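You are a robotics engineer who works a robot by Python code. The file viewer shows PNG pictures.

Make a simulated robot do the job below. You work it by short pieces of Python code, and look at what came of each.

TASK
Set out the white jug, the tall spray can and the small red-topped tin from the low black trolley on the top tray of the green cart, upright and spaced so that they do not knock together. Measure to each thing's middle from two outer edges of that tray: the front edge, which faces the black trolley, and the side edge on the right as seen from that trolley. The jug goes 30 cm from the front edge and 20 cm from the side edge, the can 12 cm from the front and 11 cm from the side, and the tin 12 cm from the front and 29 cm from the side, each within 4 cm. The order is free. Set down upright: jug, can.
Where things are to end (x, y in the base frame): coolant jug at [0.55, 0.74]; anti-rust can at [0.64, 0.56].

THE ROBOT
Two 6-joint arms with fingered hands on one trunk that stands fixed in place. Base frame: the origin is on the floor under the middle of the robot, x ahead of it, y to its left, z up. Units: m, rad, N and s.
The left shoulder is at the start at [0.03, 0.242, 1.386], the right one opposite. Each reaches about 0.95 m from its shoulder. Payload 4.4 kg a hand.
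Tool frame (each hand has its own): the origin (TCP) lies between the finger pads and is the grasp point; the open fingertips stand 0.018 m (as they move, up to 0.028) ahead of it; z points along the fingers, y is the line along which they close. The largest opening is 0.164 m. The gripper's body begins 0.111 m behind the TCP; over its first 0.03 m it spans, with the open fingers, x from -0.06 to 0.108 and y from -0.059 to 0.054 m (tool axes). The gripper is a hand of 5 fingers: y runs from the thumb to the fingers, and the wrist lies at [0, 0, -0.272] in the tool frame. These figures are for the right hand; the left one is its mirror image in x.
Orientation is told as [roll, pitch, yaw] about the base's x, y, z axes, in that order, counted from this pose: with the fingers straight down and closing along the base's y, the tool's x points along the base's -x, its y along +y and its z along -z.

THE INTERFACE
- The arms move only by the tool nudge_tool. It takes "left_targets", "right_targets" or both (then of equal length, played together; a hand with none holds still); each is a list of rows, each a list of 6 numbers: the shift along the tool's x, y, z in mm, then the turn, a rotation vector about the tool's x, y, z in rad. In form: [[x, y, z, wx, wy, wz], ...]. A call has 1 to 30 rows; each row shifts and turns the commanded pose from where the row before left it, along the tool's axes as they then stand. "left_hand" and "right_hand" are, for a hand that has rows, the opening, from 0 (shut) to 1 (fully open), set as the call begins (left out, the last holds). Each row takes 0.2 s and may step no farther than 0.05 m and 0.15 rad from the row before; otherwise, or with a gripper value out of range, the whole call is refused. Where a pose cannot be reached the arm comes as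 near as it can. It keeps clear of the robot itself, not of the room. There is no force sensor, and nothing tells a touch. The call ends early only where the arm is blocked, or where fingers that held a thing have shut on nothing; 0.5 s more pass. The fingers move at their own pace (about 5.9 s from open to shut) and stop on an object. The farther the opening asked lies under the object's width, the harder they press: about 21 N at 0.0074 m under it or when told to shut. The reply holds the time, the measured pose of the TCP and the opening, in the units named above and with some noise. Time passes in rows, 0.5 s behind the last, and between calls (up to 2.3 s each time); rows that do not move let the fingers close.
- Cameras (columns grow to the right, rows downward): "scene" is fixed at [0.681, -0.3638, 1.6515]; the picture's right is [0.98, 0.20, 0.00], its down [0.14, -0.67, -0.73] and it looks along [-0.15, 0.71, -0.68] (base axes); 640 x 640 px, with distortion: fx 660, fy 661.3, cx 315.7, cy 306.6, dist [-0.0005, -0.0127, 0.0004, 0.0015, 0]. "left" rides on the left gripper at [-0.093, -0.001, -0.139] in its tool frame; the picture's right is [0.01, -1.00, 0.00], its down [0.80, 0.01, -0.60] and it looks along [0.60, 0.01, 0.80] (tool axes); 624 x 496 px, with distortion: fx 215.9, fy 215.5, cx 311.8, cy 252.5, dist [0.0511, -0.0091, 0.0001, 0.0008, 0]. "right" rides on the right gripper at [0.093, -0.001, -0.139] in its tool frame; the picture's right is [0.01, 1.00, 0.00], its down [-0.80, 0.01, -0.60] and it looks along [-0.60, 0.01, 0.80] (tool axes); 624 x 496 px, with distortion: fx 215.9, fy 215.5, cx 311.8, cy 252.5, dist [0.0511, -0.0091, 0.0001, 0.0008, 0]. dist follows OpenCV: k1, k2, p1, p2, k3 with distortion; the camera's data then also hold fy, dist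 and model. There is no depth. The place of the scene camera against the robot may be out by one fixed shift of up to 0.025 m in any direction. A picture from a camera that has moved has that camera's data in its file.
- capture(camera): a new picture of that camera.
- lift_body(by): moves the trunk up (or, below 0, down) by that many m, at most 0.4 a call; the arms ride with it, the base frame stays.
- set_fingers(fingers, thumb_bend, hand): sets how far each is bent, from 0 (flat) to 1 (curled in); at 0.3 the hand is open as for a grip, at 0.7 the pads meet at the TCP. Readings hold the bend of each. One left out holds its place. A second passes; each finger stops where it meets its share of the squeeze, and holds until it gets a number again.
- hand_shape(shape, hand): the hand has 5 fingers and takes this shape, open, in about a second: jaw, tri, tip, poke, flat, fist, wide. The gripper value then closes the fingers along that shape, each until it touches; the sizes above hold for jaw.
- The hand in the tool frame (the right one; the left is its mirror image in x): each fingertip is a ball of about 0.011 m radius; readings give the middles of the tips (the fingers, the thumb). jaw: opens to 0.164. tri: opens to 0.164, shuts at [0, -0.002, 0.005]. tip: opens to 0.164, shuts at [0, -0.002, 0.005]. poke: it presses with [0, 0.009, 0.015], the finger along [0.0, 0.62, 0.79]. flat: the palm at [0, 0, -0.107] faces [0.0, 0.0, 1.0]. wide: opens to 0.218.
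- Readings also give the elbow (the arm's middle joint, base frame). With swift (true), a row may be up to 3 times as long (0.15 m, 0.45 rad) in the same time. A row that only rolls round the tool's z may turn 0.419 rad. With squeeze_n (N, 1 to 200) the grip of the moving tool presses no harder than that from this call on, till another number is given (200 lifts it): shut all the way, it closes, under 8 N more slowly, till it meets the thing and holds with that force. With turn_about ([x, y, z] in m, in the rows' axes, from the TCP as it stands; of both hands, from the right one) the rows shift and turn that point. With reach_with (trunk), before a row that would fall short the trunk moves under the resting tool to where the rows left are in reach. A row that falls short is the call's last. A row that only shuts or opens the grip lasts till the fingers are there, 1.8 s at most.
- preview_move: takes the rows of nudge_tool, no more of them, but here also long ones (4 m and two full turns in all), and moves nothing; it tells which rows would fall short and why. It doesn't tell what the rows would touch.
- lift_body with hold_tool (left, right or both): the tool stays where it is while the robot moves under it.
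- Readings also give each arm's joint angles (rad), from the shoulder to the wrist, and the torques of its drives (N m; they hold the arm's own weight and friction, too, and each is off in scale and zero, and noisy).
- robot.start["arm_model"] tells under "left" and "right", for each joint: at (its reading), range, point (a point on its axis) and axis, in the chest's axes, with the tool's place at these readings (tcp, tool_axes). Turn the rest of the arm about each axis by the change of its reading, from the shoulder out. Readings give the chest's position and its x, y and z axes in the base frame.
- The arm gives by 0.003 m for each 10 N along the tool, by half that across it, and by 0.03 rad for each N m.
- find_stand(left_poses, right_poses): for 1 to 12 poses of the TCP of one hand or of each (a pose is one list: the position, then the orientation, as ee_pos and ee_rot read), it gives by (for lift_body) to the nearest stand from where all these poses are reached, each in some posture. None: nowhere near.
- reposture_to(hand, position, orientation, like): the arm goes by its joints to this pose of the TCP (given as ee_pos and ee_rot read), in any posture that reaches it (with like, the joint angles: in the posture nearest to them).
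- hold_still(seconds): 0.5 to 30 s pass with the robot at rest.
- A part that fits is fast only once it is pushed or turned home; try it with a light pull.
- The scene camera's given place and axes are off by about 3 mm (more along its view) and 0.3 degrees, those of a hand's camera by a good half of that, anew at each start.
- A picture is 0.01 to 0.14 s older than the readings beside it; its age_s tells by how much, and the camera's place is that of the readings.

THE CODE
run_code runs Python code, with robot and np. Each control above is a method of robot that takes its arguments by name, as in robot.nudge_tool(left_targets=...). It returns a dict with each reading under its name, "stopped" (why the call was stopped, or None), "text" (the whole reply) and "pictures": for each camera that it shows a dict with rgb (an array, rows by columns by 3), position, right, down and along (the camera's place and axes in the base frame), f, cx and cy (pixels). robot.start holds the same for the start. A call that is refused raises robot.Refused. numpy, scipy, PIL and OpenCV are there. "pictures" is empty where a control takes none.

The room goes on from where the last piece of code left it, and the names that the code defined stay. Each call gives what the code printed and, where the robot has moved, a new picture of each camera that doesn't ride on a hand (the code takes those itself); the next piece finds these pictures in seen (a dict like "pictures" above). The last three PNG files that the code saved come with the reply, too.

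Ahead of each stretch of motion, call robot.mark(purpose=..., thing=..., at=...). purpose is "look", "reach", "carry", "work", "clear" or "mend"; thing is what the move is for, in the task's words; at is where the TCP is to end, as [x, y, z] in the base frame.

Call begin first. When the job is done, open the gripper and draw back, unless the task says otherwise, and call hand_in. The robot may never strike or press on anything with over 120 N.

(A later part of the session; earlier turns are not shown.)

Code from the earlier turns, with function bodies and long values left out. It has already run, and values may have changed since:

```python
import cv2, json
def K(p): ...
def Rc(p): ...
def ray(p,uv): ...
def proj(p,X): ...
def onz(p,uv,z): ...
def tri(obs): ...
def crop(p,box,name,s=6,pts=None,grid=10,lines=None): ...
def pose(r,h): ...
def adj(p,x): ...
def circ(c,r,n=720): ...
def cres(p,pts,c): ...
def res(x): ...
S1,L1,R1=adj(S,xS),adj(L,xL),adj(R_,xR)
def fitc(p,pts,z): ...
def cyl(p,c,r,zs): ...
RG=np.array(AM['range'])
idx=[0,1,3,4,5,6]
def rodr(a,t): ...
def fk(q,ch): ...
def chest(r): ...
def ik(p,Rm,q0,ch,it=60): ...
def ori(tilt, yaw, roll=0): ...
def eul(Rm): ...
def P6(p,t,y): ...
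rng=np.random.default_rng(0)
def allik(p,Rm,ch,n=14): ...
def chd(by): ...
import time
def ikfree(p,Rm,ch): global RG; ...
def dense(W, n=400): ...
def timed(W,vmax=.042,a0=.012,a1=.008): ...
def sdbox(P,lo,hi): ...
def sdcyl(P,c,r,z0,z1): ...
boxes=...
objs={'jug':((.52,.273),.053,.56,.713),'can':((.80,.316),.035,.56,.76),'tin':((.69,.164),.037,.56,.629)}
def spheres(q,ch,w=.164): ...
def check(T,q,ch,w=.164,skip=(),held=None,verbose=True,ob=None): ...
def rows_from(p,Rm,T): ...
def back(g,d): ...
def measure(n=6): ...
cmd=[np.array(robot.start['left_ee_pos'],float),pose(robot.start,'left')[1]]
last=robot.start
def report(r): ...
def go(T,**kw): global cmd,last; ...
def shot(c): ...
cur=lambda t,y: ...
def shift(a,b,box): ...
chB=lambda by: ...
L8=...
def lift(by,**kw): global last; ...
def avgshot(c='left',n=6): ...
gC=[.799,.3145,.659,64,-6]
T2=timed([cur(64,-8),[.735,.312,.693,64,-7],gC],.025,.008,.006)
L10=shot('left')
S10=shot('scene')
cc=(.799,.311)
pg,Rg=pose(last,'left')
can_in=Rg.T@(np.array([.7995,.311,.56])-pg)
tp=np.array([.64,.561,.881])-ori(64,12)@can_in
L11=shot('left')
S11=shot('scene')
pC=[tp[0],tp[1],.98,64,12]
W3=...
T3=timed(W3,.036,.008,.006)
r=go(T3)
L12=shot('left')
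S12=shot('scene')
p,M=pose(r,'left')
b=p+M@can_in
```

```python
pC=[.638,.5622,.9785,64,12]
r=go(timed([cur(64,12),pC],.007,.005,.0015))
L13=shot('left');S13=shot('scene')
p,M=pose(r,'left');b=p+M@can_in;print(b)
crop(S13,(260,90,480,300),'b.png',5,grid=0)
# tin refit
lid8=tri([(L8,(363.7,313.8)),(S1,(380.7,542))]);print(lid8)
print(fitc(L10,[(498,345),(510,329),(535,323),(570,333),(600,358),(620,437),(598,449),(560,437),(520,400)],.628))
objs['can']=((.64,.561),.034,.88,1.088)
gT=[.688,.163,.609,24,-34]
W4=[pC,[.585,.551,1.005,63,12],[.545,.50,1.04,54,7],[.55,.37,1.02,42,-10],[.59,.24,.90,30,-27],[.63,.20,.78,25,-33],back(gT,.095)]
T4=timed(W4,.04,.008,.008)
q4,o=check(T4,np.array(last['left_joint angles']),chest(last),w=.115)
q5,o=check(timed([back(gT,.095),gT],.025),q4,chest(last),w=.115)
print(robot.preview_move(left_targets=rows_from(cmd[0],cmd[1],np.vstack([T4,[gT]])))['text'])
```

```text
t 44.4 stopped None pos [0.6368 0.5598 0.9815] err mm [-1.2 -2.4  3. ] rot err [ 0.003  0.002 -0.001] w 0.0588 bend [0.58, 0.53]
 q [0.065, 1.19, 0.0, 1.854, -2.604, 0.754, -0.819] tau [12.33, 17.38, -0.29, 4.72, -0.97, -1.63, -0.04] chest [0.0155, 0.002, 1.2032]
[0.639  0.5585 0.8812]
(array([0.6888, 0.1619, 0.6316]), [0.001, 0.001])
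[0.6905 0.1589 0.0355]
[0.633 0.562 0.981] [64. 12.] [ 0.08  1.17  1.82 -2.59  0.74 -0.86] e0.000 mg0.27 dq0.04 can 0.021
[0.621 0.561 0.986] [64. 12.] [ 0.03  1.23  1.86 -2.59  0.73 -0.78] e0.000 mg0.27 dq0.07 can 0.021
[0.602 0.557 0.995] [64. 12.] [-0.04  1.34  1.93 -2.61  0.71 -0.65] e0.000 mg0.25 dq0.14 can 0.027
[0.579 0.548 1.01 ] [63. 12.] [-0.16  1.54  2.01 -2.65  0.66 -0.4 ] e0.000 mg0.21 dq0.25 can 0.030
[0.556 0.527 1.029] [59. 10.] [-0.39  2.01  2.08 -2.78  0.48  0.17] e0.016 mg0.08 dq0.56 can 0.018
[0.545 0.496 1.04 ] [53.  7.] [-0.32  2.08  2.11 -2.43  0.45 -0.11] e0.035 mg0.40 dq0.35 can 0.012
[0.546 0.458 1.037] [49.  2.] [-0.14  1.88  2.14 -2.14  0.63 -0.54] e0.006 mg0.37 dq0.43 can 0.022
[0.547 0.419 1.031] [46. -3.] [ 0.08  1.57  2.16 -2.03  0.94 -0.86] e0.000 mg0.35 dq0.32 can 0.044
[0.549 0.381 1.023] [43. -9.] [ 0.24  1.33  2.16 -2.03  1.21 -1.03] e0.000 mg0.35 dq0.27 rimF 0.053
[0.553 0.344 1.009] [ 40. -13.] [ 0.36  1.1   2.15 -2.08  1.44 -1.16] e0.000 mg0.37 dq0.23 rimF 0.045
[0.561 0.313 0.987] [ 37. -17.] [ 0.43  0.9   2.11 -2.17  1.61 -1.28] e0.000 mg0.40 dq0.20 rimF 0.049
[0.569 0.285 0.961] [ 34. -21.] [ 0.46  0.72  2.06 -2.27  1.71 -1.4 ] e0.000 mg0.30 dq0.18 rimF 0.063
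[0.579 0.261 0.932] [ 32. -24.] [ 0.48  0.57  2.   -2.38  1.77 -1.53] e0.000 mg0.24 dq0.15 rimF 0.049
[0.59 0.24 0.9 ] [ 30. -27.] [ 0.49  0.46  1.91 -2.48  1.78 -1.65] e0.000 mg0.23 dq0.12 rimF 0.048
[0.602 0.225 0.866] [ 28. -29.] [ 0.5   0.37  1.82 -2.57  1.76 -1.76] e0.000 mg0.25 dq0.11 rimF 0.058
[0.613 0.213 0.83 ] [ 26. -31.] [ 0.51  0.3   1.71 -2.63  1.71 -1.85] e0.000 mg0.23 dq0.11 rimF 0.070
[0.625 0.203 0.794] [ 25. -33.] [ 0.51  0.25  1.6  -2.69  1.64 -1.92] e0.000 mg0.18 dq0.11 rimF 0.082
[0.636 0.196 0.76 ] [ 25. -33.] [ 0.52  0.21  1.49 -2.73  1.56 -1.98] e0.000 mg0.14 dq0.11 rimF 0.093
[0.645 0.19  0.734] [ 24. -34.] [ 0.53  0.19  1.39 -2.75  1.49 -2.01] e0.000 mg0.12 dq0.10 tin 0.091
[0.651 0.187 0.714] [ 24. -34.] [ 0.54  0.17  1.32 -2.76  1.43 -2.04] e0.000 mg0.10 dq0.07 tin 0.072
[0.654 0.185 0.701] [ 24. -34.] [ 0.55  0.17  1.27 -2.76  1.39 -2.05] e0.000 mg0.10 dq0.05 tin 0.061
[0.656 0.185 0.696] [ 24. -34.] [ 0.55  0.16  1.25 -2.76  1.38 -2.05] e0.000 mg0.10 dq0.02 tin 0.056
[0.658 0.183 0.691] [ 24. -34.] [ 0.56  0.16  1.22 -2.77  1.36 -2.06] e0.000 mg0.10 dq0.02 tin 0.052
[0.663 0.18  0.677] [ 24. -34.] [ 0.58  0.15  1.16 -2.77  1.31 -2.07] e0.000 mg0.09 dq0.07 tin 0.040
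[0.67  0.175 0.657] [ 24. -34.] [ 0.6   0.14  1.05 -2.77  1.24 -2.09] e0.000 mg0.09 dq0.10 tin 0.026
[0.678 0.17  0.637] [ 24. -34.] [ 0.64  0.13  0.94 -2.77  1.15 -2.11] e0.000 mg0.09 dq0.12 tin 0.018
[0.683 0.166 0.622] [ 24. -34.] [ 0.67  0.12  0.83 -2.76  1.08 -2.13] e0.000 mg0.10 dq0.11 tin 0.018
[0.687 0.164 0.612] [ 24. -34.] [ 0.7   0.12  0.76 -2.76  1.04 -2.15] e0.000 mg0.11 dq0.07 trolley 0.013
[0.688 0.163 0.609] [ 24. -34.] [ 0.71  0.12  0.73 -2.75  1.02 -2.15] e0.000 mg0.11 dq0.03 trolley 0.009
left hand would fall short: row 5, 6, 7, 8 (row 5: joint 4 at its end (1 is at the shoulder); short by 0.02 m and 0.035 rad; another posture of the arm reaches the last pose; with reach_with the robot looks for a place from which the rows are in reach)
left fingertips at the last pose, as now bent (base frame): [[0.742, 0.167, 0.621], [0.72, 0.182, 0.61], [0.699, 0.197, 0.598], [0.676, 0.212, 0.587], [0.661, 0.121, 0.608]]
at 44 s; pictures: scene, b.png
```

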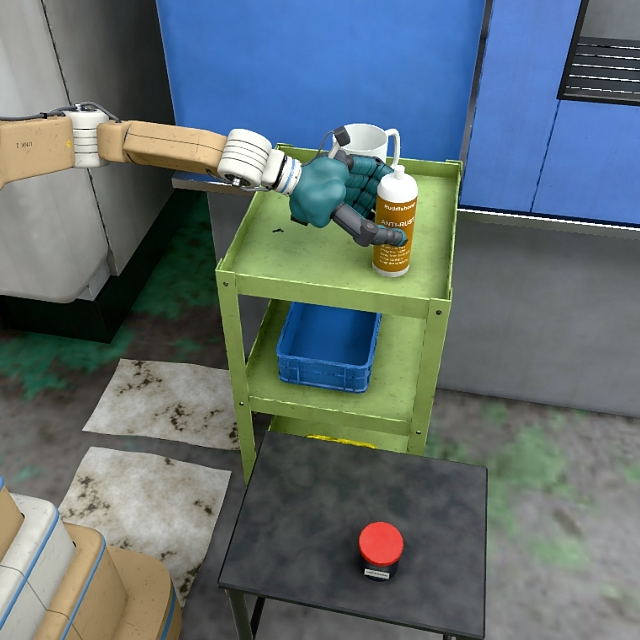

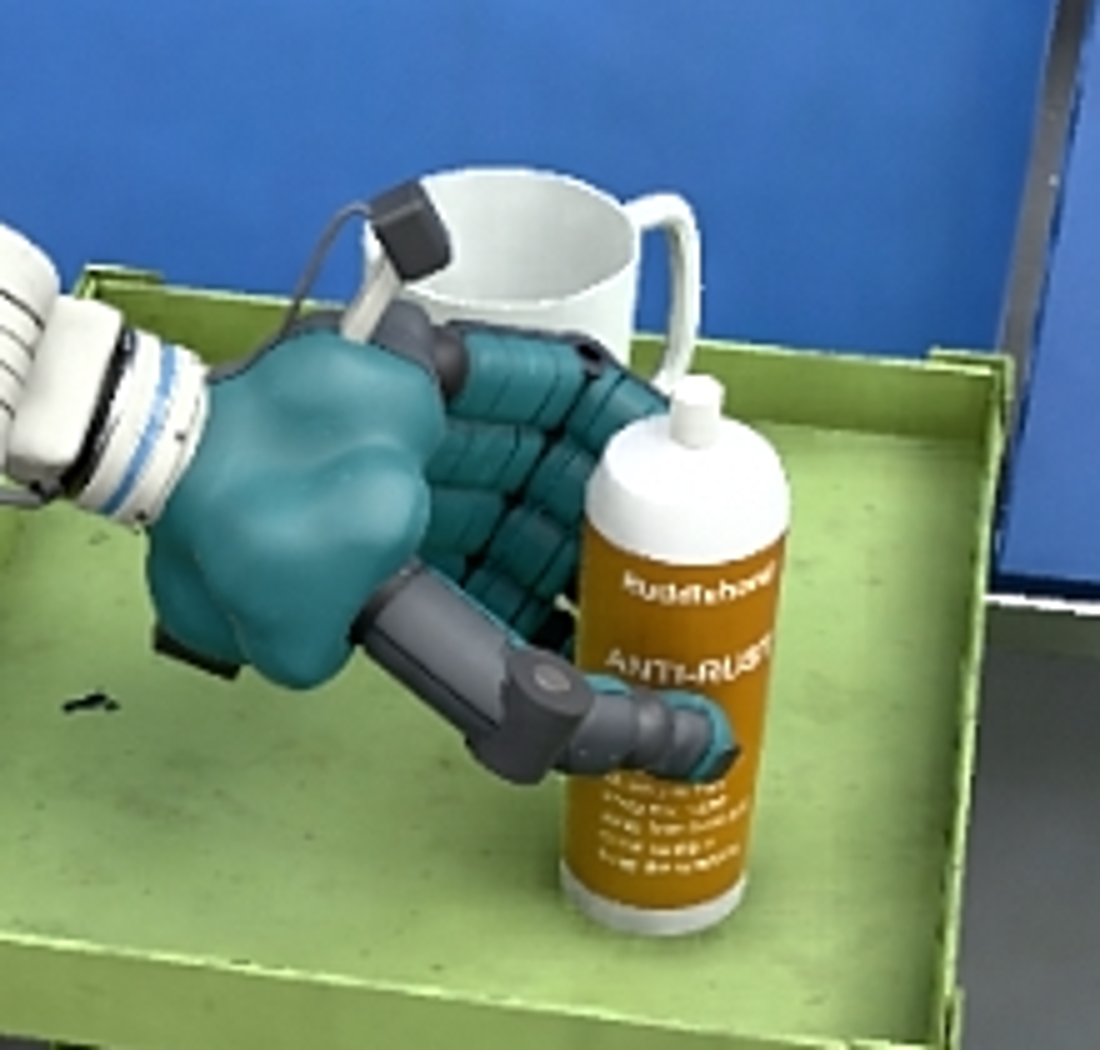

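```python
gT=[.688,.162,.610,24,-34]
W4=[pC,[.595,.552,1.015,56,12],[.545,.537,1.055,42,13],[.52,.48,1.07,35,8],[.535,.36,1.035,33,-10],[.59,.24,.905,29,-27],[.63,.20,.78,25,-33],back(gT,.095)]
T4=timed(W4,.04,.007,.008)
q4,o=check(T4,np.array(last['left_joint angles']),chest(last),w=.12)
print(robot.preview_move(left_targets=rows_from(cmd[0],cmd[1],np.vstack([T4,[gT]])))['text'])
pT=[.459,.561,.93,24,45]
W5=[gT,[.68,.166,.68,24,-34],[.61,.235,.87,24,-28],[.535,.36,.997,24,-12],[.485,.475,1.012,24,20],[.462,.548,.985,24,41],[pT[0],pT[1],pT[2]+.02,24,45]]
T5=timed(W5,.042,.008,.006);print(len(T5))
q6,o=check(np.vstack([T5,[pT]]),q5,chest(last),w=.07,skip=('tin',),held=(.037,.05,.07))
```

```text
[0.634 0.561 0.982] [63. 12.] [ 0.09  1.17  1.82 -2.57  0.76 -0.87] e0.000 mg0.29 dq0.05 can 0.024
[0.625 0.559 0.989] [62. 12.] [ 0.07  1.22  1.85 -2.53  0.78 -0.84] e0.000 mg0.33 dq0.06 can 0.025
[0.611 0.556 1.001] [59. 12.] [ 0.05  1.32  1.89 -2.46  0.81 -0.79] e0.000 mg0.41 dq0.10 can 0.026
[0.593 0.551 1.017] [55. 12.] [ 0.01  1.48  1.94 -2.33  0.82 -0.73] e0.000 mg0.53 dq0.15 can 0.027
[0.573 0.547 1.033] [50. 12.] [-0.03  1.67  1.96 -2.15  0.8  -0.68] e0.000 mg0.56 dq0.19 can 0.033
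[0.553 0.541 1.05 ] [44. 13.] [-0.12  1.93  1.95 -1.89  0.71 -0.67] e0.002 mg0.56 dq0.26 can 0.040
[0.531 0.519 1.063] [38. 12.] [ 0.05  1.83  1.98 -1.77  0.97 -0.8 ] e0.008 mg0.53 dq0.26 can 0.037
[0.52  0.481 1.07 ] [35.  8.] [ 0.05  1.93  2.03 -1.64  0.95 -0.83] e0.001 mg0.49 dq0.13 can 0.042
[0.522 0.442 1.065] [34.  3.] [ 0.28  1.6   2.08 -1.79  1.29 -0.9 ] e0.000 mg0.43 dq0.34 can 0.045
[0.527 0.405 1.054] [34. -3.] [ 0.38  1.4   2.11 -1.86  1.45 -0.97] e0.000 mg0.40 dq0.20 can 0.063
[0.533 0.369 1.039] [33. -9.] [ 0.45  1.21  2.12 -1.94  1.58 -1.06] e0.000 mg0.39 dq0.19 rimF 0.074
[0.542 0.335 1.02 ] [ 32. -14.] [ 0.49  1.02  2.12 -2.04  1.7  -1.16] e0.000 mg0.31 dq0.19 rimF 0.061
[0.553 0.306 0.995] [ 32. -18.] [ 0.51  0.85  2.09 -2.16  1.78 -1.28] e0.000 mg0.23 dq0.18 rimF 0.058
[0.565 0.281 0.967] [ 31. -21.] [ 0.52  0.69  2.04 -2.27  1.82 -1.4 ] e0.000 mg0.19 dq0.15 rimF 0.069
[0.577 0.259 0.937] [ 30. -24.] [ 0.52  0.56  1.98 -2.38  1.83 -1.52] e0.000 mg0.18 dq0.13 rimF 0.050
[0.59  0.24  0.905] [ 29. -27.] [ 0.51  0.45  1.91 -2.48  1.81 -1.64] e0.000 mg0.20 dq0.12 rimF 0.050
[0.602 0.225 0.87 ] [ 28. -29.] [ 0.51  0.37  1.82 -2.56  1.77 -1.75] e0.000 mg0.23 dq0.11 rimF 0.058
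[0.613 0.214 0.834] [ 26. -31.] [ 0.51  0.3   1.72 -2.63  1.72 -1.84] e0.000 mg0.23 dq0.10 rimF 0.069
[0.625 0.204 0.797] [ 25. -33.] [ 0.51  0.25  1.61 -2.68  1.65 -1.92] e0.000 mg0.18 dq0.11 rimF 0.081
[0.635 0.196 0.763] [ 25. -33.] [ 0.52  0.21  1.5  -2.72  1.57 -1.97] e0.000 mg0.14 dq0.11 rimF 0.092
[0.644 0.19  0.735] [ 24. -34.] [ 0.53  0.19  1.4  -2.75  1.49 -2.01] e0.000 mg0.12 dq0.10 tin 0.094
[0.65  0.187 0.715] [ 24. -34.] [ 0.54  0.17  1.32 -2.76  1.43 -2.03] e0.000 mg0.10 dq0.08 tin 0.074
[0.654 0.184 0.702] [ 24. -34.] [ 0.55  0.17  1.27 -2.76  1.4  -2.05] e0.000 mg0.10 dq0.05 tin 0.063
[0.656 0.184 0.697] [ 24. -34.] [ 0.56  0.16  1.25 -2.77  1.38 -2.05] e0.000 mg0.10 dq0.02 tin 0.058
left hand would fall short: row 6, 7, 8, 9, 11, 12, 13, 14, 15, 16, 17, 18, 19, 20, 21, 22, 23, 24, 25 (row 6: the arm can't take that pose from this posture; short by 0.022 m and 0.087 rad; another posture of the arm reaches the last pose; with reach_with the robot looks for a place from which the rows are in reach)
left fingertips at the last pose, as now bent (base frame): [[0.741, 0.166, 0.623], [0.72, 0.181, 0.611], [0.698, 0.196, 0.599], [0.676, 0.211, 0.589], [0.661, 0.12, 0.609]]
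26
[0.688 0.162 0.616] [ 24. -34.] [ 0.7   0.12  0.77 -2.76  1.05 -2.14] e0.000 mg0.10 dq0.04 trolley 0.016 load:cart 0.241
[0.686 0.162 0.63 ] [ 24. -34.] [ 0.68  0.12  0.84 -2.77  1.1  -2.12] e0.000 mg0.09 dq0.08 trolley 0.030 load:cart 0.241
[0.684 0.164 0.651] [ 24. -34.] [ 0.66  0.12  0.95 -2.78  1.18 -2.1 ] e0.000 mg0.08 dq0.11 trolley 0.052 load:cart 0.239
[0.68  0.166 0.681] [ 24. -34.] [ 0.64  0.13  1.08 -2.78  1.28 -2.07] e0.000 mg0.08 dq0.13 trolley 0.081 load:cart 0.237
[0.672 0.172 0.717] [ 24. -34.] [ 0.61  0.15  1.22 -2.78  1.4  -2.03] e0.000 mg0.08 dq0.15 rimF 0.117 load:cart 0.231
[0.66  0.183 0.756] [ 24. -33.] [ 0.59  0.18  1.37 -2.76  1.52 -1.98] e0.000 mg0.10 dq0.15 rimF 0.107 load:cart 0.221
[0.645 0.196 0.793] [ 24. -32.] [ 0.58  0.23  1.5  -2.72  1.63 -1.92] e0.000 mg0.14 dq0.13 rimF 0.093 load:cart 0.207
[0.63  0.212 0.828] [ 24. -30.] [ 0.57  0.28  1.62 -2.67  1.73 -1.85] e0.000 mg0.19 dq0.12 rimF 0.078 load:cart 0.191
[0.614 0.231 0.862] [ 24. -28.] [ 0.57  0.35  1.72 -2.6   1.81 -1.77] e0.000 mg0.20 dq0.10 rimF 0.062 load:cart 0.172
[0.598 0.251 0.895] [ 24. -26.] [ 0.57  0.44  1.81 -2.51  1.87 -1.67] e0.000 mg0.14 dq0.09 rimF 0.050 load:cart 0.152
[0.583 0.274 0.927] [ 24. -24.] [ 0.58  0.55  1.88 -2.4   1.91 -1.57] e0.000 mg0.10 dq0.11 rimF 0.047 load:cart 0.129
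[0.567 0.3   0.956] [ 24. -21.] [ 0.58  0.68  1.94 -2.28  1.92 -1.45] e0.000 mg0.09 dq0.13 rimF 0.061 load:rimF 0.103
[0.551 0.329 0.982] [ 24. -17.] [ 0.56  0.83  1.98 -2.15  1.9  -1.33] e0.000 mg0.11 dq0.15 rimF 0.053 load:rimF 0.075
[0.533 0.363 0.998] [ 24. -11.] [ 0.52  0.99  2.01 -2.04  1.83 -1.21] e0.000 mg0.18 dq0.17 rimF 0.043 load:rimF 0.048
[0.519 0.393 1.004] [24. -5.] [ 0.46  1.12  2.04 -1.98  1.76 -1.09] e0.000 mg0.25 dq0.13 rimF 0.044 load:rimF 0.035
[0.509 0.416 1.008] [24.  2.] [ 0.42  1.22  2.06 -1.94  1.7  -0.97] e0.000 mg0.30 dq0.12 rimF 0.049 load:rimF 0.038
[0.499 0.438 1.01 ] [24.  9.] [ 0.37  1.31  2.06 -1.92  1.66 -0.86] e0.000 mg0.35 dq0.11 rimF 0.058 load:rimF 0.040
[0.491 0.459 1.012] [24. 15.] [ 0.33  1.39  2.06 -1.9   1.62 -0.75] e0.000 mg0.39 dq0.11 rimF 0.067 load:rimF 0.042
[0.482 0.482 1.012] [24. 22.] [ 0.28  1.47  2.06 -1.88  1.57 -0.65] e0.000 mg0.44 dq0.10 rimF 0.071 load:rimF 0.042
[0.475 0.505 1.008] [24. 28.] [ 0.22  1.53  2.04 -1.88  1.53 -0.56] e0.000 mg0.47 dq0.09 rimF 0.068 load:rimF 0.043
[0.469 0.524 1.001] [24. 34.] [ 0.18  1.57  2.02 -1.89  1.5  -0.48] e0.000 mg0.49 dq0.07 rimL 0.064 load:rimF 0.050
[0.464 0.539 0.992] [24. 38.] [ 0.15  1.57  2.   -1.91  1.49 -0.42] e0.000 mg0.51 dq0.06 rimL 0.054 load:rimF 0.059
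[0.461 0.551 0.98 ] [24. 42.] [ 0.13  1.55  1.99 -1.94  1.5  -0.39] e0.000 mg0.50 dq0.04 rimL 0.044 load:cart 0.048
[0.46  0.557 0.965] [24. 44.] [ 0.11  1.5   1.98 -1.99  1.52 -0.37] e0.000 mg0.49 dq0.05 rimL 0.035 load:cart 0.033
[0.459 0.56  0.955] [24. 45.] [ 0.11  1.47  1.98 -2.03  1.53 -0.37] e0.000 mg0.48 dq0.03 rimL 0.031 load:cart 0.023
[0.459 0.561 0.95 ] [24. 45.] [ 0.11  1.46  1.97 -2.04  1.53 -0.37] e0.000 mg0.48 dq0.01 rimL 0.027 load:cart 0.018
[0.459 0.561 0.93 ] [24. 45.] [ 0.09  1.39  1.97 -2.1   1.54 -0.38] e0.000 mg0.47 dq0.06 cart 0.008 load:cart -0.002
at 44 s; pictures: scene
```

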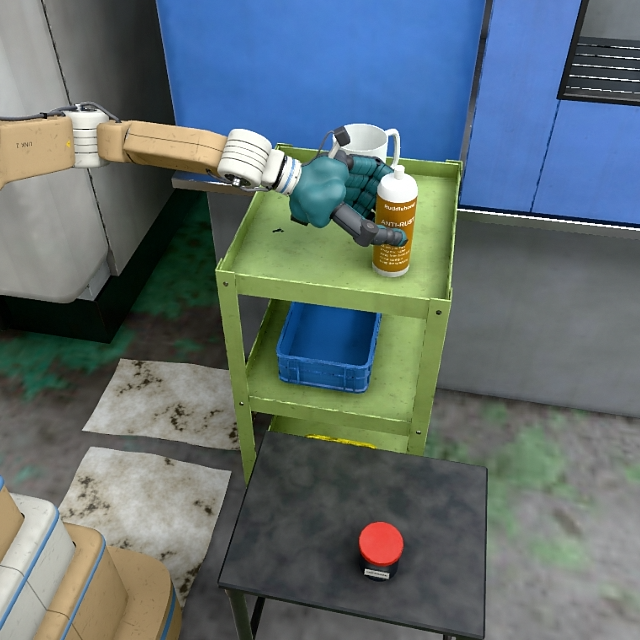

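```python
qn=np.array(last['left_joint angles']);chn=chest(last)
def ev(W):
    T=timed(W,.04,.007,.008);q=qn;m=[]
    for d in T[:14]:
        q_,e=ik(d[:3],ori(d[3],d[4]),q,chn,20);dq=np.abs(q_-q).max();q=q_
        C,Rr=spheres(q,chn,.122)
        cc_=(sdcyl(C,*objs['can'])-Rr).min();oc=min(min((sdbox(C,*b)-Rr).min() for b in boxes.values()),(sdcyl(C,*objs['jug'])-Rr).min())
        m.append((e,q[1],np.minimum(q-RG[:,0],RG[:,1]-q)[idx].min(),cc_,oc,dq))
    m=np.array(m)
    return 100*m[:,0].max()+3*max(0,m[:,1].max()-1.35)+8*max(0,.17-m[:,2].min())+60*np.maximum(0,.024-m[:,3]).max()+15*np.maximum(0,.04-m[5:,3]).max()+40*max(0,.045-m[:,4].min())+.03*len(T)+m[:,5].max()
tail=[[.59,.24,.905,29,-27],[.63,.20,.78,25,-33],back(gT,.095)]
mid=np.array([[.597,.548,1.005,56,18],[.555,.517,1.03,47,24],[.53,.45,1.045,41,18],[.54,.345,1.02,35,-5]])
best=ev([pC]+mid.tolist()+tail);print(best)
t_=time.time()
while time.time()-t_<25:
    m2=mid+rng.normal(size=mid.shape)*[.003,.003,.004,1.2,1.5]*(rng.random(mid.shape)<.4)
    c=ev([pC]+m2.tolist()+tail)
    if c<best-.005:best,mid=c,m2
print(best,mid)
W4=[pC]+mid.tolist()+tail
T4=timed(W4,.04,.007,.008)
q4,o=check(T4,qn,chn,w=.122)
print(robot.preview_move(left_targets=rows_from(cmd[0],cmd[1],np.vstack([T4,[gT]])))['text'])
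print(robot.preview_move(left_targets=rows_from(cmd[0],cmd[1],np.vstack([T4[1::2],[gT],T5[1::2],[pT]])))['text'])
```

```text
1.1935046059427263
0.8849028210665729 [[ 0.5991  0.5445  1.0231 55.4461 20.3667]
 [ 0.5448  0.5142  1.0195 46.3524 27.4923]
 [ 0.5419  0.4533  1.0478 43.0024 18.0402]
 [ 0.5402  0.3541  1.013  33.6579 -0.3175]]
[0.636 0.561 0.983] [63. 13.] [ 0.1   1.16  1.82 -2.59  0.78 -0.87] e0.000 mg0.28 dq0.05 can 0.026
[0.631 0.559 0.994] [62. 14.] [ 0.11  1.19  1.85 -2.58  0.84 -0.82] e0.000 mg0.29 dq0.06 can 0.026
[0.621 0.555 1.008] [60. 16.] [ 0.13  1.24  1.9  -2.55  0.94 -0.77] e0.000 mg0.31 dq0.10 can 0.026
[0.607 0.548 1.021] [57. 19.] [ 0.15  1.28  1.96 -2.51  1.06 -0.7 ] e0.000 mg0.35 dq0.12 can 0.025
[0.585 0.539 1.023] [53. 22.] [ 0.17  1.31  2.02 -2.48  1.2  -0.63] e0.000 mg0.39 dq0.14 can 0.031
[0.554 0.525 1.02 ] [48. 26.] [ 0.17  1.35  2.1  -2.42  1.35 -0.53] e0.000 mg0.41 dq0.15 can 0.050
[0.543 0.492 1.03 ] [45. 25.] [ 0.25  1.32  2.15 -2.34  1.48 -0.55] e0.000 mg0.36 dq0.13 can 0.048
[0.542 0.459 1.047] [43. 19.] [ 0.31  1.33  2.18 -2.24  1.5  -0.6 ] e0.000 mg0.33 dq0.10 can 0.041
[0.541 0.426 1.044] [41. 13.] [ 0.37  1.25  2.19 -2.2   1.57 -0.7 ] e0.000 mg0.32 dq0.10 can 0.048
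[0.541 0.396 1.034] [37.  8.] [ 0.42  1.14  2.18 -2.19  1.66 -0.81] e0.000 mg0.33 dq0.11 can 0.065
[0.54  0.366 1.019] [35.  2.] [ 0.46  1.03  2.17 -2.2   1.74 -0.92] e0.000 mg0.26 dq0.12 rimF 0.054
[0.542 0.338 1.004] [33. -4.] [ 0.48  0.91  2.16 -2.22  1.79 -1.03] e0.000 mg0.21 dq0.12 rimF 0.046
[0.549 0.311 0.986] [ 32. -10.] [ 0.49  0.8   2.13 -2.27  1.82 -1.17] e0.000 mg0.18 dq0.14 rimF 0.049
[0.561 0.286 0.964] [ 31. -16.] [ 0.5   0.68  2.08 -2.33  1.84 -1.33] e0.000 mg0.17 dq0.16 rimF 0.063
[0.575 0.262 0.937] [ 30. -22.] [ 0.51  0.56  2.   -2.4   1.83 -1.49] e0.000 mg0.18 dq0.17 rimF 0.051
[0.589 0.241 0.906] [ 29. -27.] [ 0.51  0.46  1.91 -2.48  1.81 -1.64] e0.000 mg0.19 dq0.14 rimF 0.049
[0.602 0.226 0.872] [ 28. -29.] [ 0.51  0.37  1.82 -2.56  1.78 -1.75] e0.000 mg0.23 dq0.11 rimF 0.058
[0.613 0.214 0.835] [ 26. -31.] [ 0.51  0.31  1.72 -2.63  1.72 -1.84] e0.000 mg0.24 dq0.10 rimF 0.069
[0.624 0.204 0.798] [ 25. -33.] [ 0.51  0.25  1.61 -2.68  1.65 -1.92] e0.000 mg0.18 dq0.11 rimF 0.081
[0.635 0.196 0.763] [ 25. -33.] [ 0.52  0.21  1.5  -2.72  1.57 -1.97] e0.000 mg0.14 dq0.11 rimF 0.092
[0.644 0.19  0.736] [ 24. -34.] [ 0.53  0.19  1.4  -2.75  1.49 -2.01] e0.000 mg0.12 dq0.10 tin 0.095
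[0.65  0.187 0.715] [ 24. -34.] [ 0.54  0.17  1.32 -2.76  1.44 -2.03] e0.000 mg0.10 dq0.08 tin 0.075
[0.654 0.185 0.702] [ 24. -34.] [ 0.55  0.17  1.27 -2.76  1.4  -2.05] e0.000 mg0.10 dq0.05 tin 0.063
[0.656 0.184 0.697] [ 24. -34.] [ 0.56  0.16  1.25 -2.77  1.38 -2.05] e0.000 mg0.10 dq0.02 tin 0.058
every row is in reach
left fingertips at the last pose, as now bent (base frame): [[0.741, 0.166, 0.622], [0.719, 0.181, 0.61], [0.698, 0.195, 0.599], [0.676, 0.21, 0.588], [0.66, 0.12, 0.608]]
every row is in reach
left fingertips at the last pose, as now bent (base frame): [[0.462, 0.615, 0.942], [0.444, 0.596, 0.93], [0.425, 0.578, 0.919], [0.406, 0.559, 0.908], [0.493, 0.527, 0.928]]
at 44 s; pictures: scene
```

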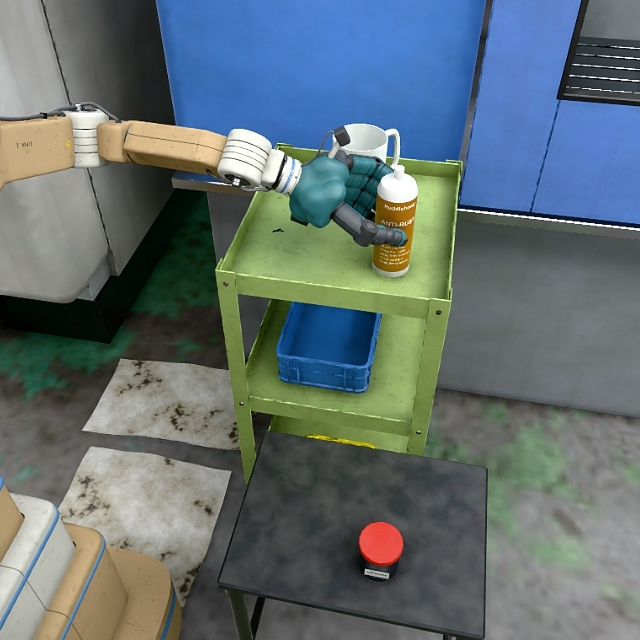

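```python
mid=[[.598,.546,1.003,56,20],[.546,.514,1.023,46.5,27],[.536,.45,1.038,42,18],[.541,.354,1.017,34,0]]
T4=timed([pC]+mid+tail,.038,.006,.008)
q4,o=check(T4,qn,chn,w=.122,verbose=False);print(len(T4),o.min(0),o.max(0),o[:,3])
pv=robot.preview_move(left_targets=rows_from(cmd[0],cmd[1],T4))['text'];print(pv)
assert 'every row' in pv and o[:,3].min()>.022
robot.mark(purpose='clear',thing='tall spray can',at=mid[1][:3])
r=go([pC,pC],left_hand=.745)
S14=shot('scene');L14=shot('left')
crop(L14,(0,0,624,496),'a.png',2,grid=0)
crop(S14,(260,90,480,300),'b.png',5,grid=0,lines=cyl(S14,(.64,.56),.033,[.881,.881+.162]))
print(np.array(r['left_fingertips']))
```

```text
25 [0.     0.0959 0.0231 0.0256] [0.0001 0.3996 0.1638 0.0946] [0.0256 0.026  0.0267 0.0263 0.0293 0.042  0.0529 0.0475 0.0492 0.06   0.0595 0.0526 0.0505 0.0554 0.0623 0.0495 0.0503 0.0586 0.0696 0.081  0.0921 0.0946
 0.0751 0.0634 0.0585]
every row is in reach
left fingertips at the last pose, as now bent (base frame): [[0.71, 0.188, 0.709], [0.688, 0.203, 0.697], [0.666, 0.217, 0.686], [0.644, 0.233, 0.675], [0.629, 0.142, 0.695]]
t 46.8 stopped None pos [0.6357 0.5597 0.9786] err mm [-2.3 -2.5  0.1] rot err [ 0.001  0.003 -0.002] w 0.1223 bend [0.41, 0.41]
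 q [0.065, 1.189, 0.0, 1.854, -2.604, 0.754, -0.82] tau [12.32, 16.92, -0.27, 4.2, -1.2, -1.53, -0.17] chest [0.0169, 0.0039, 1.203]
[[-0.0432  0.0725  0.007 ]
 [-0.0141  0.0719  0.0068]
 [ 0.0134  0.0725  0.0072]
 [ 0.0428  0.0721  0.0063]
 [-0.0007 -0.0755  0.003 ]]
at 47 s; pictures: scene, a.png, b.png
```

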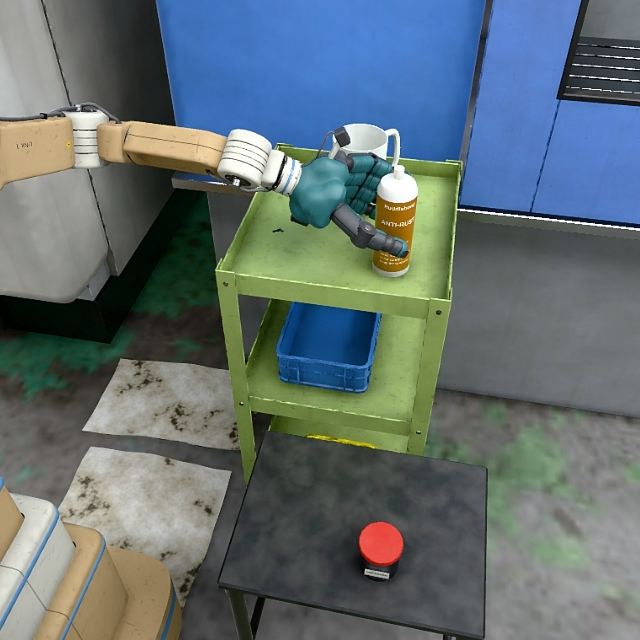

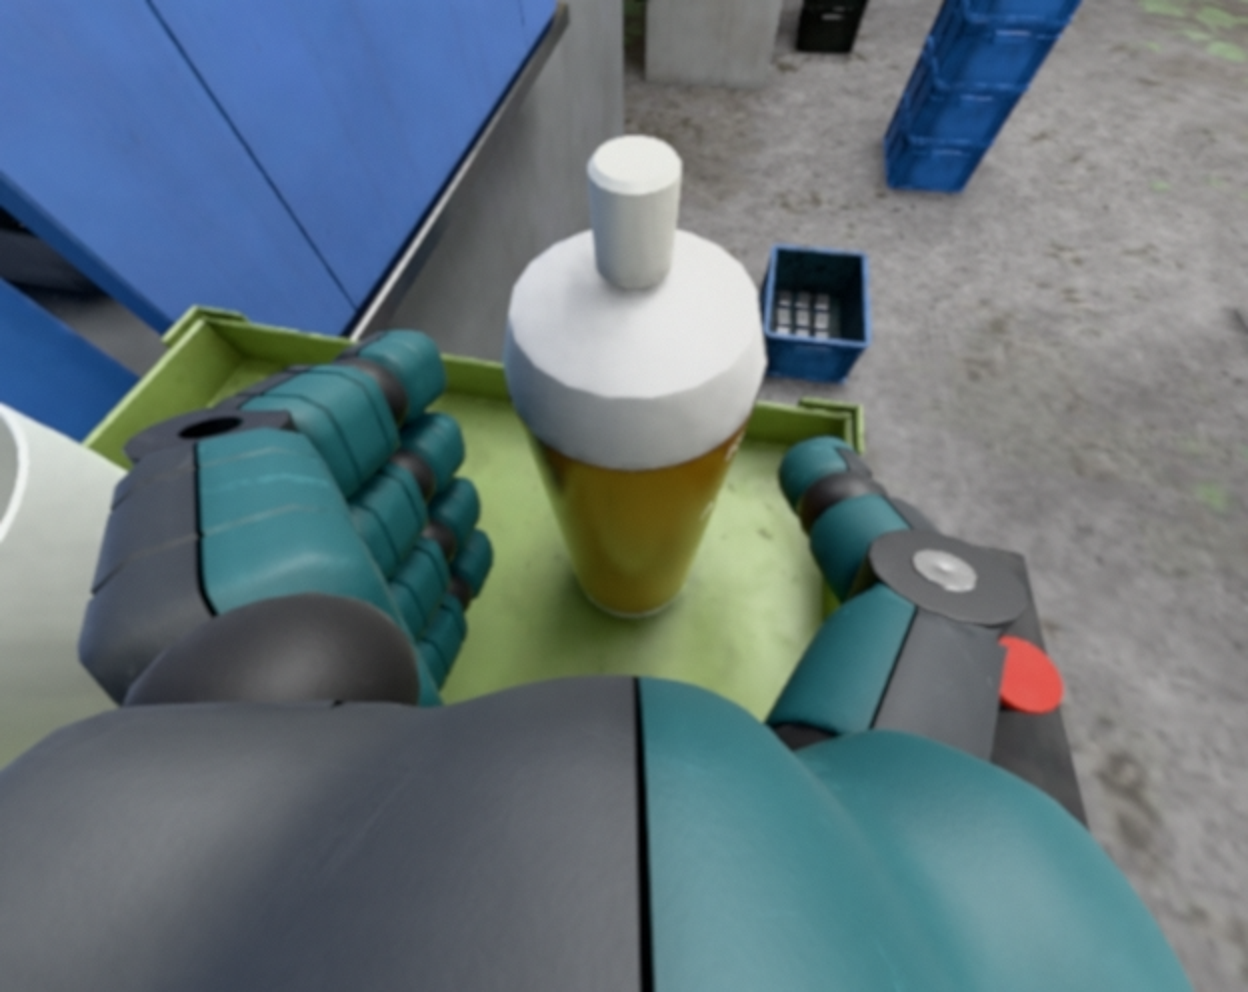

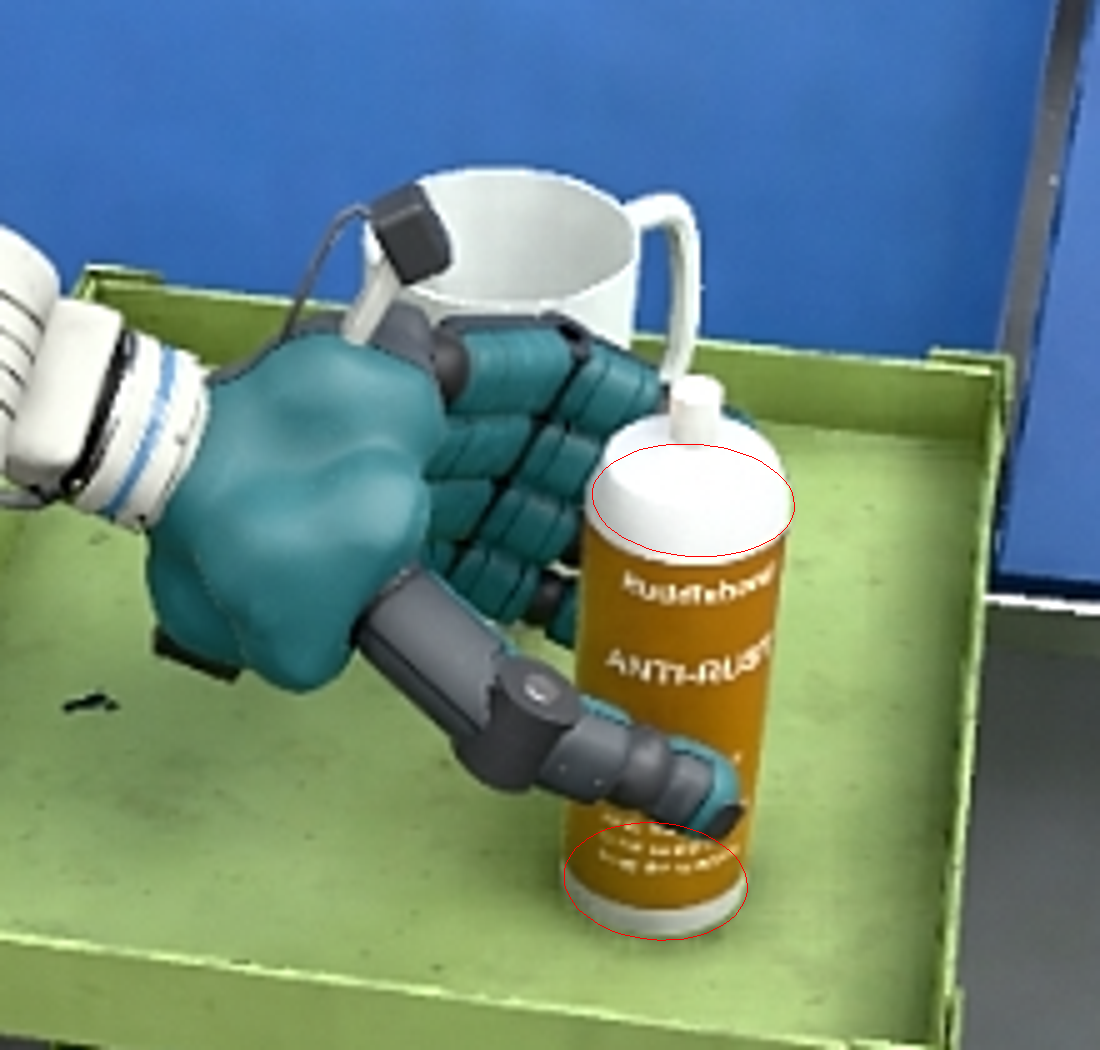

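```python
robot.mark(purpose='reach',thing='small red-topped tin',at=gT[:3])
r=go(T4)
S15=shot('scene');L15=shot('left')
def redfit(p,z):
    a=p['rgb'].astype(int);m=((a[...,0]>200)&(a[...,0]-a[...,1]>70)&(a[...,0]-a[...,2]>70)&(abs(a[...,1]-a[...,2])<30)).astype(np.uint8)
    cs,_=cv2.findContours(m,cv2.RETR_EXTERNAL,cv2.CHAIN_APPROX_NONE);c=max(cs,key=cv2.contourArea)[:,0,:].astype(float)
    return fitc(p,c[::4],z)
for z in [.625,.63,.635]:print(z,redfit(L15,z),redfit(S1,z))
tc=redfit(L15,.63)
crop(L15,(0,0,624,496),'a.png',2,grid=0,lines=cyl(L15,tc,tc[2],[.63]))
```

```text
t 53.0 stopped None pos [0.6547 0.1821 0.6995] err mm [-1.3 -1.5  2.7] rot err [-0.004 -0.002  0.003] w 0.1223 bend [0.41, 0.41]
 q [0.525, 0.157, 0.0, 1.323, -2.772, 1.41, -2.037] tau [19.52, 2.76, -0.28, 10.53, 0.43, -0.94, -0.12] chest [0.0182, 0.0005, 1.2032]
0.625 [0.6916 0.1607 0.0354] [0.6899 0.1661 0.0345]
0.63 [0.6913 0.1608 0.0346] [0.6899 0.1635 0.0343]
0.635 [0.691  0.161  0.0339] [0.6899 0.1609 0.0341]
at 53 s; pictures: scene, a.png
```

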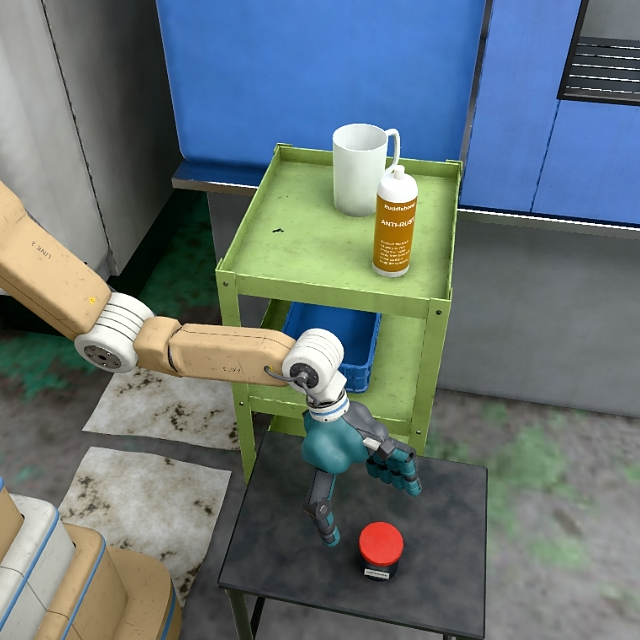

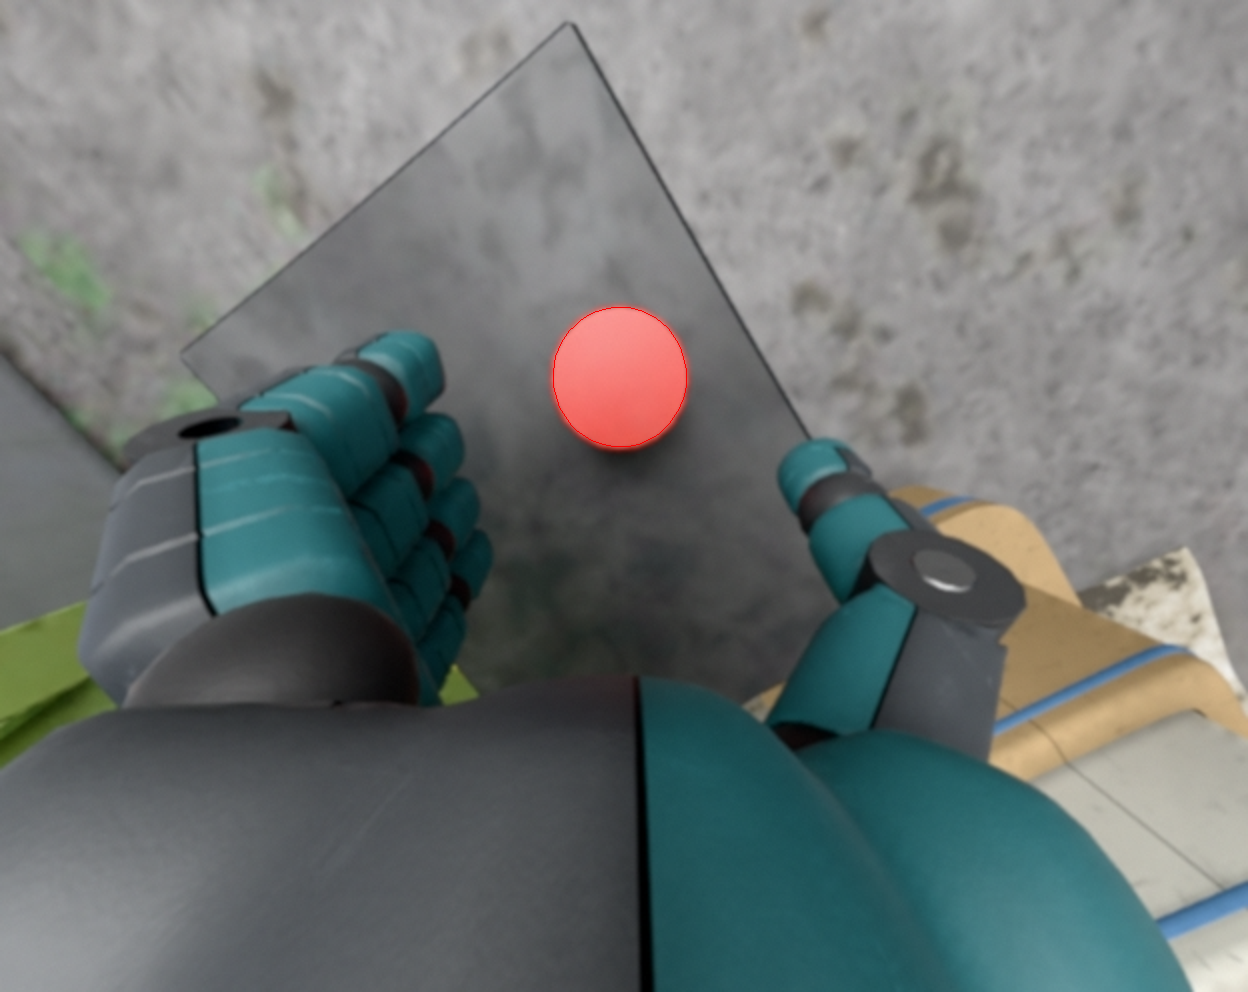

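```python
gT=[.6915,.1662,.608,24,-34]
robot.mark(purpose='reach',thing='small red-topped tin',at=gT[:3])
r=go(timed([cur(24,-34),gT],.022,.008,.005),left_hand=.62)
if not r['stopped']:
    r=go([gT],left_hand=0.,squeeze_n=18)
print(np.array(r['left_fingertips']))
L16=shot('left');S16=shot('scene')
crop(L16,(0,0,624,496),'a.png',2,grid=0,lines=cyl(L16,tc,tc[2],[.63]))
crop(S16,(290,420,490,620),'b.png',5,grid=0,lines=cyl(S16,tc,tc[2],[.632]))
```

```text
t 55.5 stopped None pos [0.6905 0.1654 0.6091] err mm [-1.  -0.8  1.1] rot err [-0.004 -0.002  0.005] w 0.1014 bend [0.45, 0.45]
 q [0.672, 0.117, 0.0, 0.817, -2.763, 1.059, -2.136] tau [21.05, 2.64, -0.34, 10.46, 0.24, -0.98, -0.05] chest [0.0185, 0.0003, 1.2032]
t 59.1 stopped None pos [0.6898 0.1644 0.6093] err mm [-1.7 -1.8  1.3] rot err [-0.003 -0.001  0.003] w 0.0594 bend [0.59, 0.52]
 q [0.672, 0.117, 0.0, 0.815, -2.763, 1.058, -2.138] tau [22.05, 3.05, -0.17, 10.84, 0.36, -1.02, -0.09] chest [0.0187, 0.0003, 1.2031]
[[-0.0429  0.0339  0.0063]
 [-0.014   0.0346  0.0059]
 [ 0.0137  0.0342  0.006 ]
 [ 0.043   0.033   0.0053]
 [-0.0002 -0.0515  0.0032]]
at 59 s; pictures: scene, a.png, b.png
```

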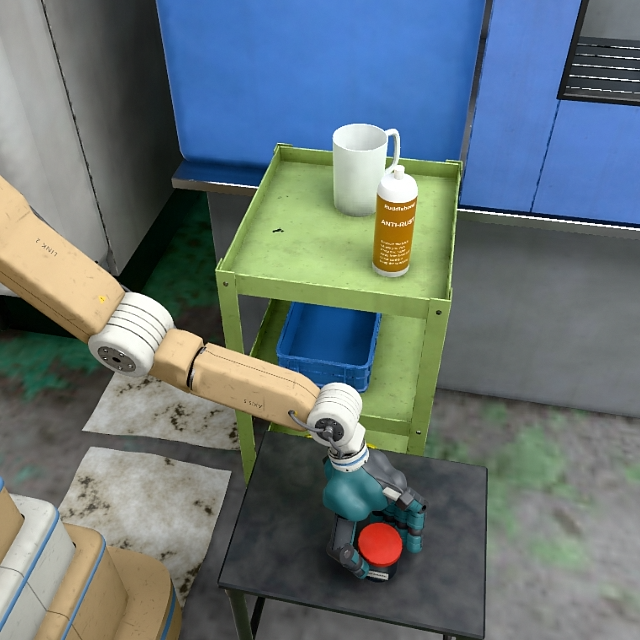

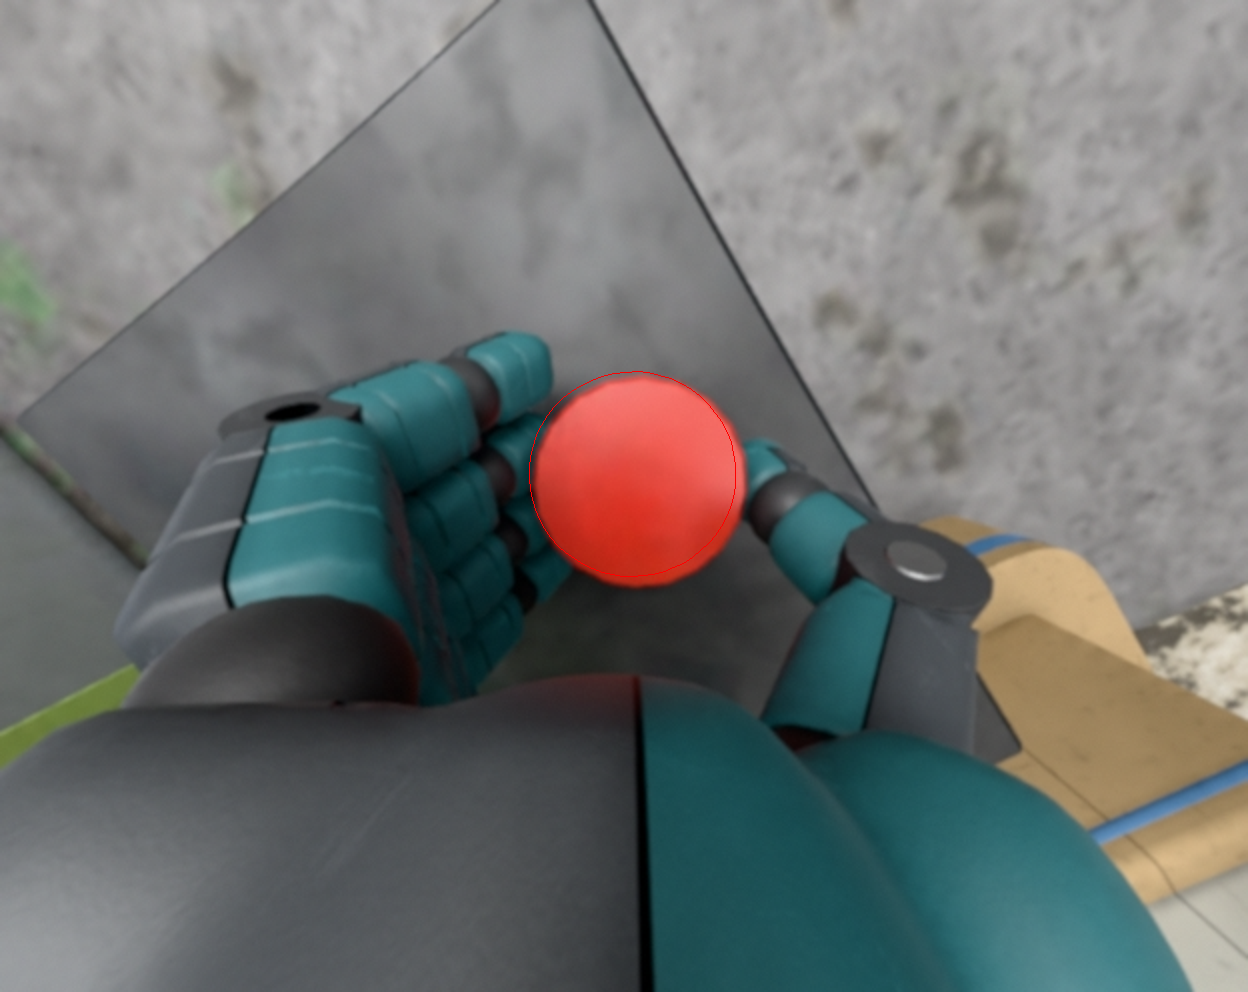

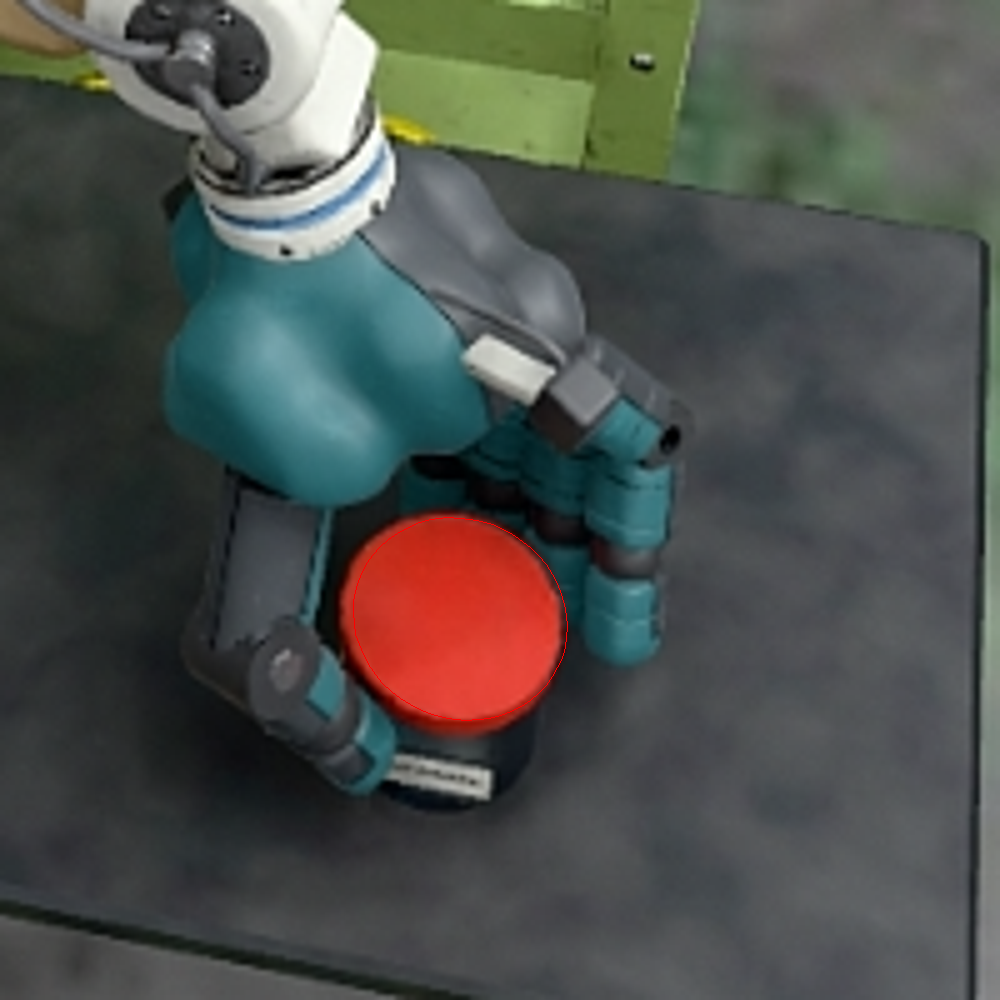

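```python
pg,Rg=pose(last,'left');tin_in=Rg.T@(np.array([.6885,.160,.56])-pg)
tp=np.array([.46,.561,.881])-ori(24,43)@tin_in;print(tin_in,tp)
robot.mark(purpose='carry',thing='small red-topped tin',at=[float(v) for v in tp])
r=go(timed([gT,[.682,.169,.68,24,-34]],.03,.008,.015))
L17=shot('left');S17=shot('scene')
print('slip',shift(L16,L17,(262,185,378,298)))
p,M=pose(r,'left');b=p+M@tin_in
crop(L17,(0,0,624,496),'a.png',2,grid=0)
crop(S17,(290,400,490,600),'b.png',5,grid=0,lines=cyl(S17,b,.035,[b[2]+.072]))
pT=[tp[0]+.001,tp[1]+.0015,.927,24,43]
W5=[cur(24,-34),[.612,.232,.87,24,-28],[.537,.36,1.0,24,-12],[.485,.475,1.015,24,20],[.461,.55,.987,24,39],[pT[0],pT[1],pT[2]+.022,24,43]]
T5=timed(W5,.04,.008,.006);print(len(T5))
q6,o=check(np.vstack([T5,[pT]]),np.array(last['left_joint angles']),chest(last),w=.1,skip=('tin',),verbose=False);print(o.min(0),o.max(0),o[:,3])
print(robot.preview_move(left_targets=rows_from(cmd[0],cmd[1],np.vstack([T5,[pT]])))['text'])
```

```text
[ 0.0189 -0.0043  0.0456] [0.4561 0.5633 0.9303]
t 60.8 stopped None pos [0.6803 0.1685 0.6828] err mm [-1.7 -0.5  2.8] rot err [-0.004 -0.002  0.005] w 0.0594 bend [0.59, 0.52]
 q [0.602, 0.134, 0.0, 1.154, -2.787, 1.316, -2.053] tau [21.97, 3.07, 0.06, 12.03, 0.58, -1.1, -0.06] chest [0.0175, 0.0002, 1.2028]
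slip [-0.1731  0.092 ]
25
[0.     0.0878 0.0156 0.0049] [0.0001 0.5461 0.1579 0.1141] [0.086  0.0988 0.1141 0.1071 0.0967 0.084  0.0698 0.0563 0.0471 0.0509 0.0528 0.0421 0.0424 0.0484 0.0571 0.0669 0.0773 0.0767 0.0704 0.0605 0.0478 0.034
 0.0236 0.0192 0.0182 0.0049]
every row is in reach
left fingertips at the last pose, as now bent (base frame): [[0.464, 0.617, 0.94], [0.444, 0.599, 0.929], [0.425, 0.581, 0.917], [0.406, 0.563, 0.905], [0.492, 0.527, 0.926]]
at 61 s; pictures: scene, a.png, b.png
```

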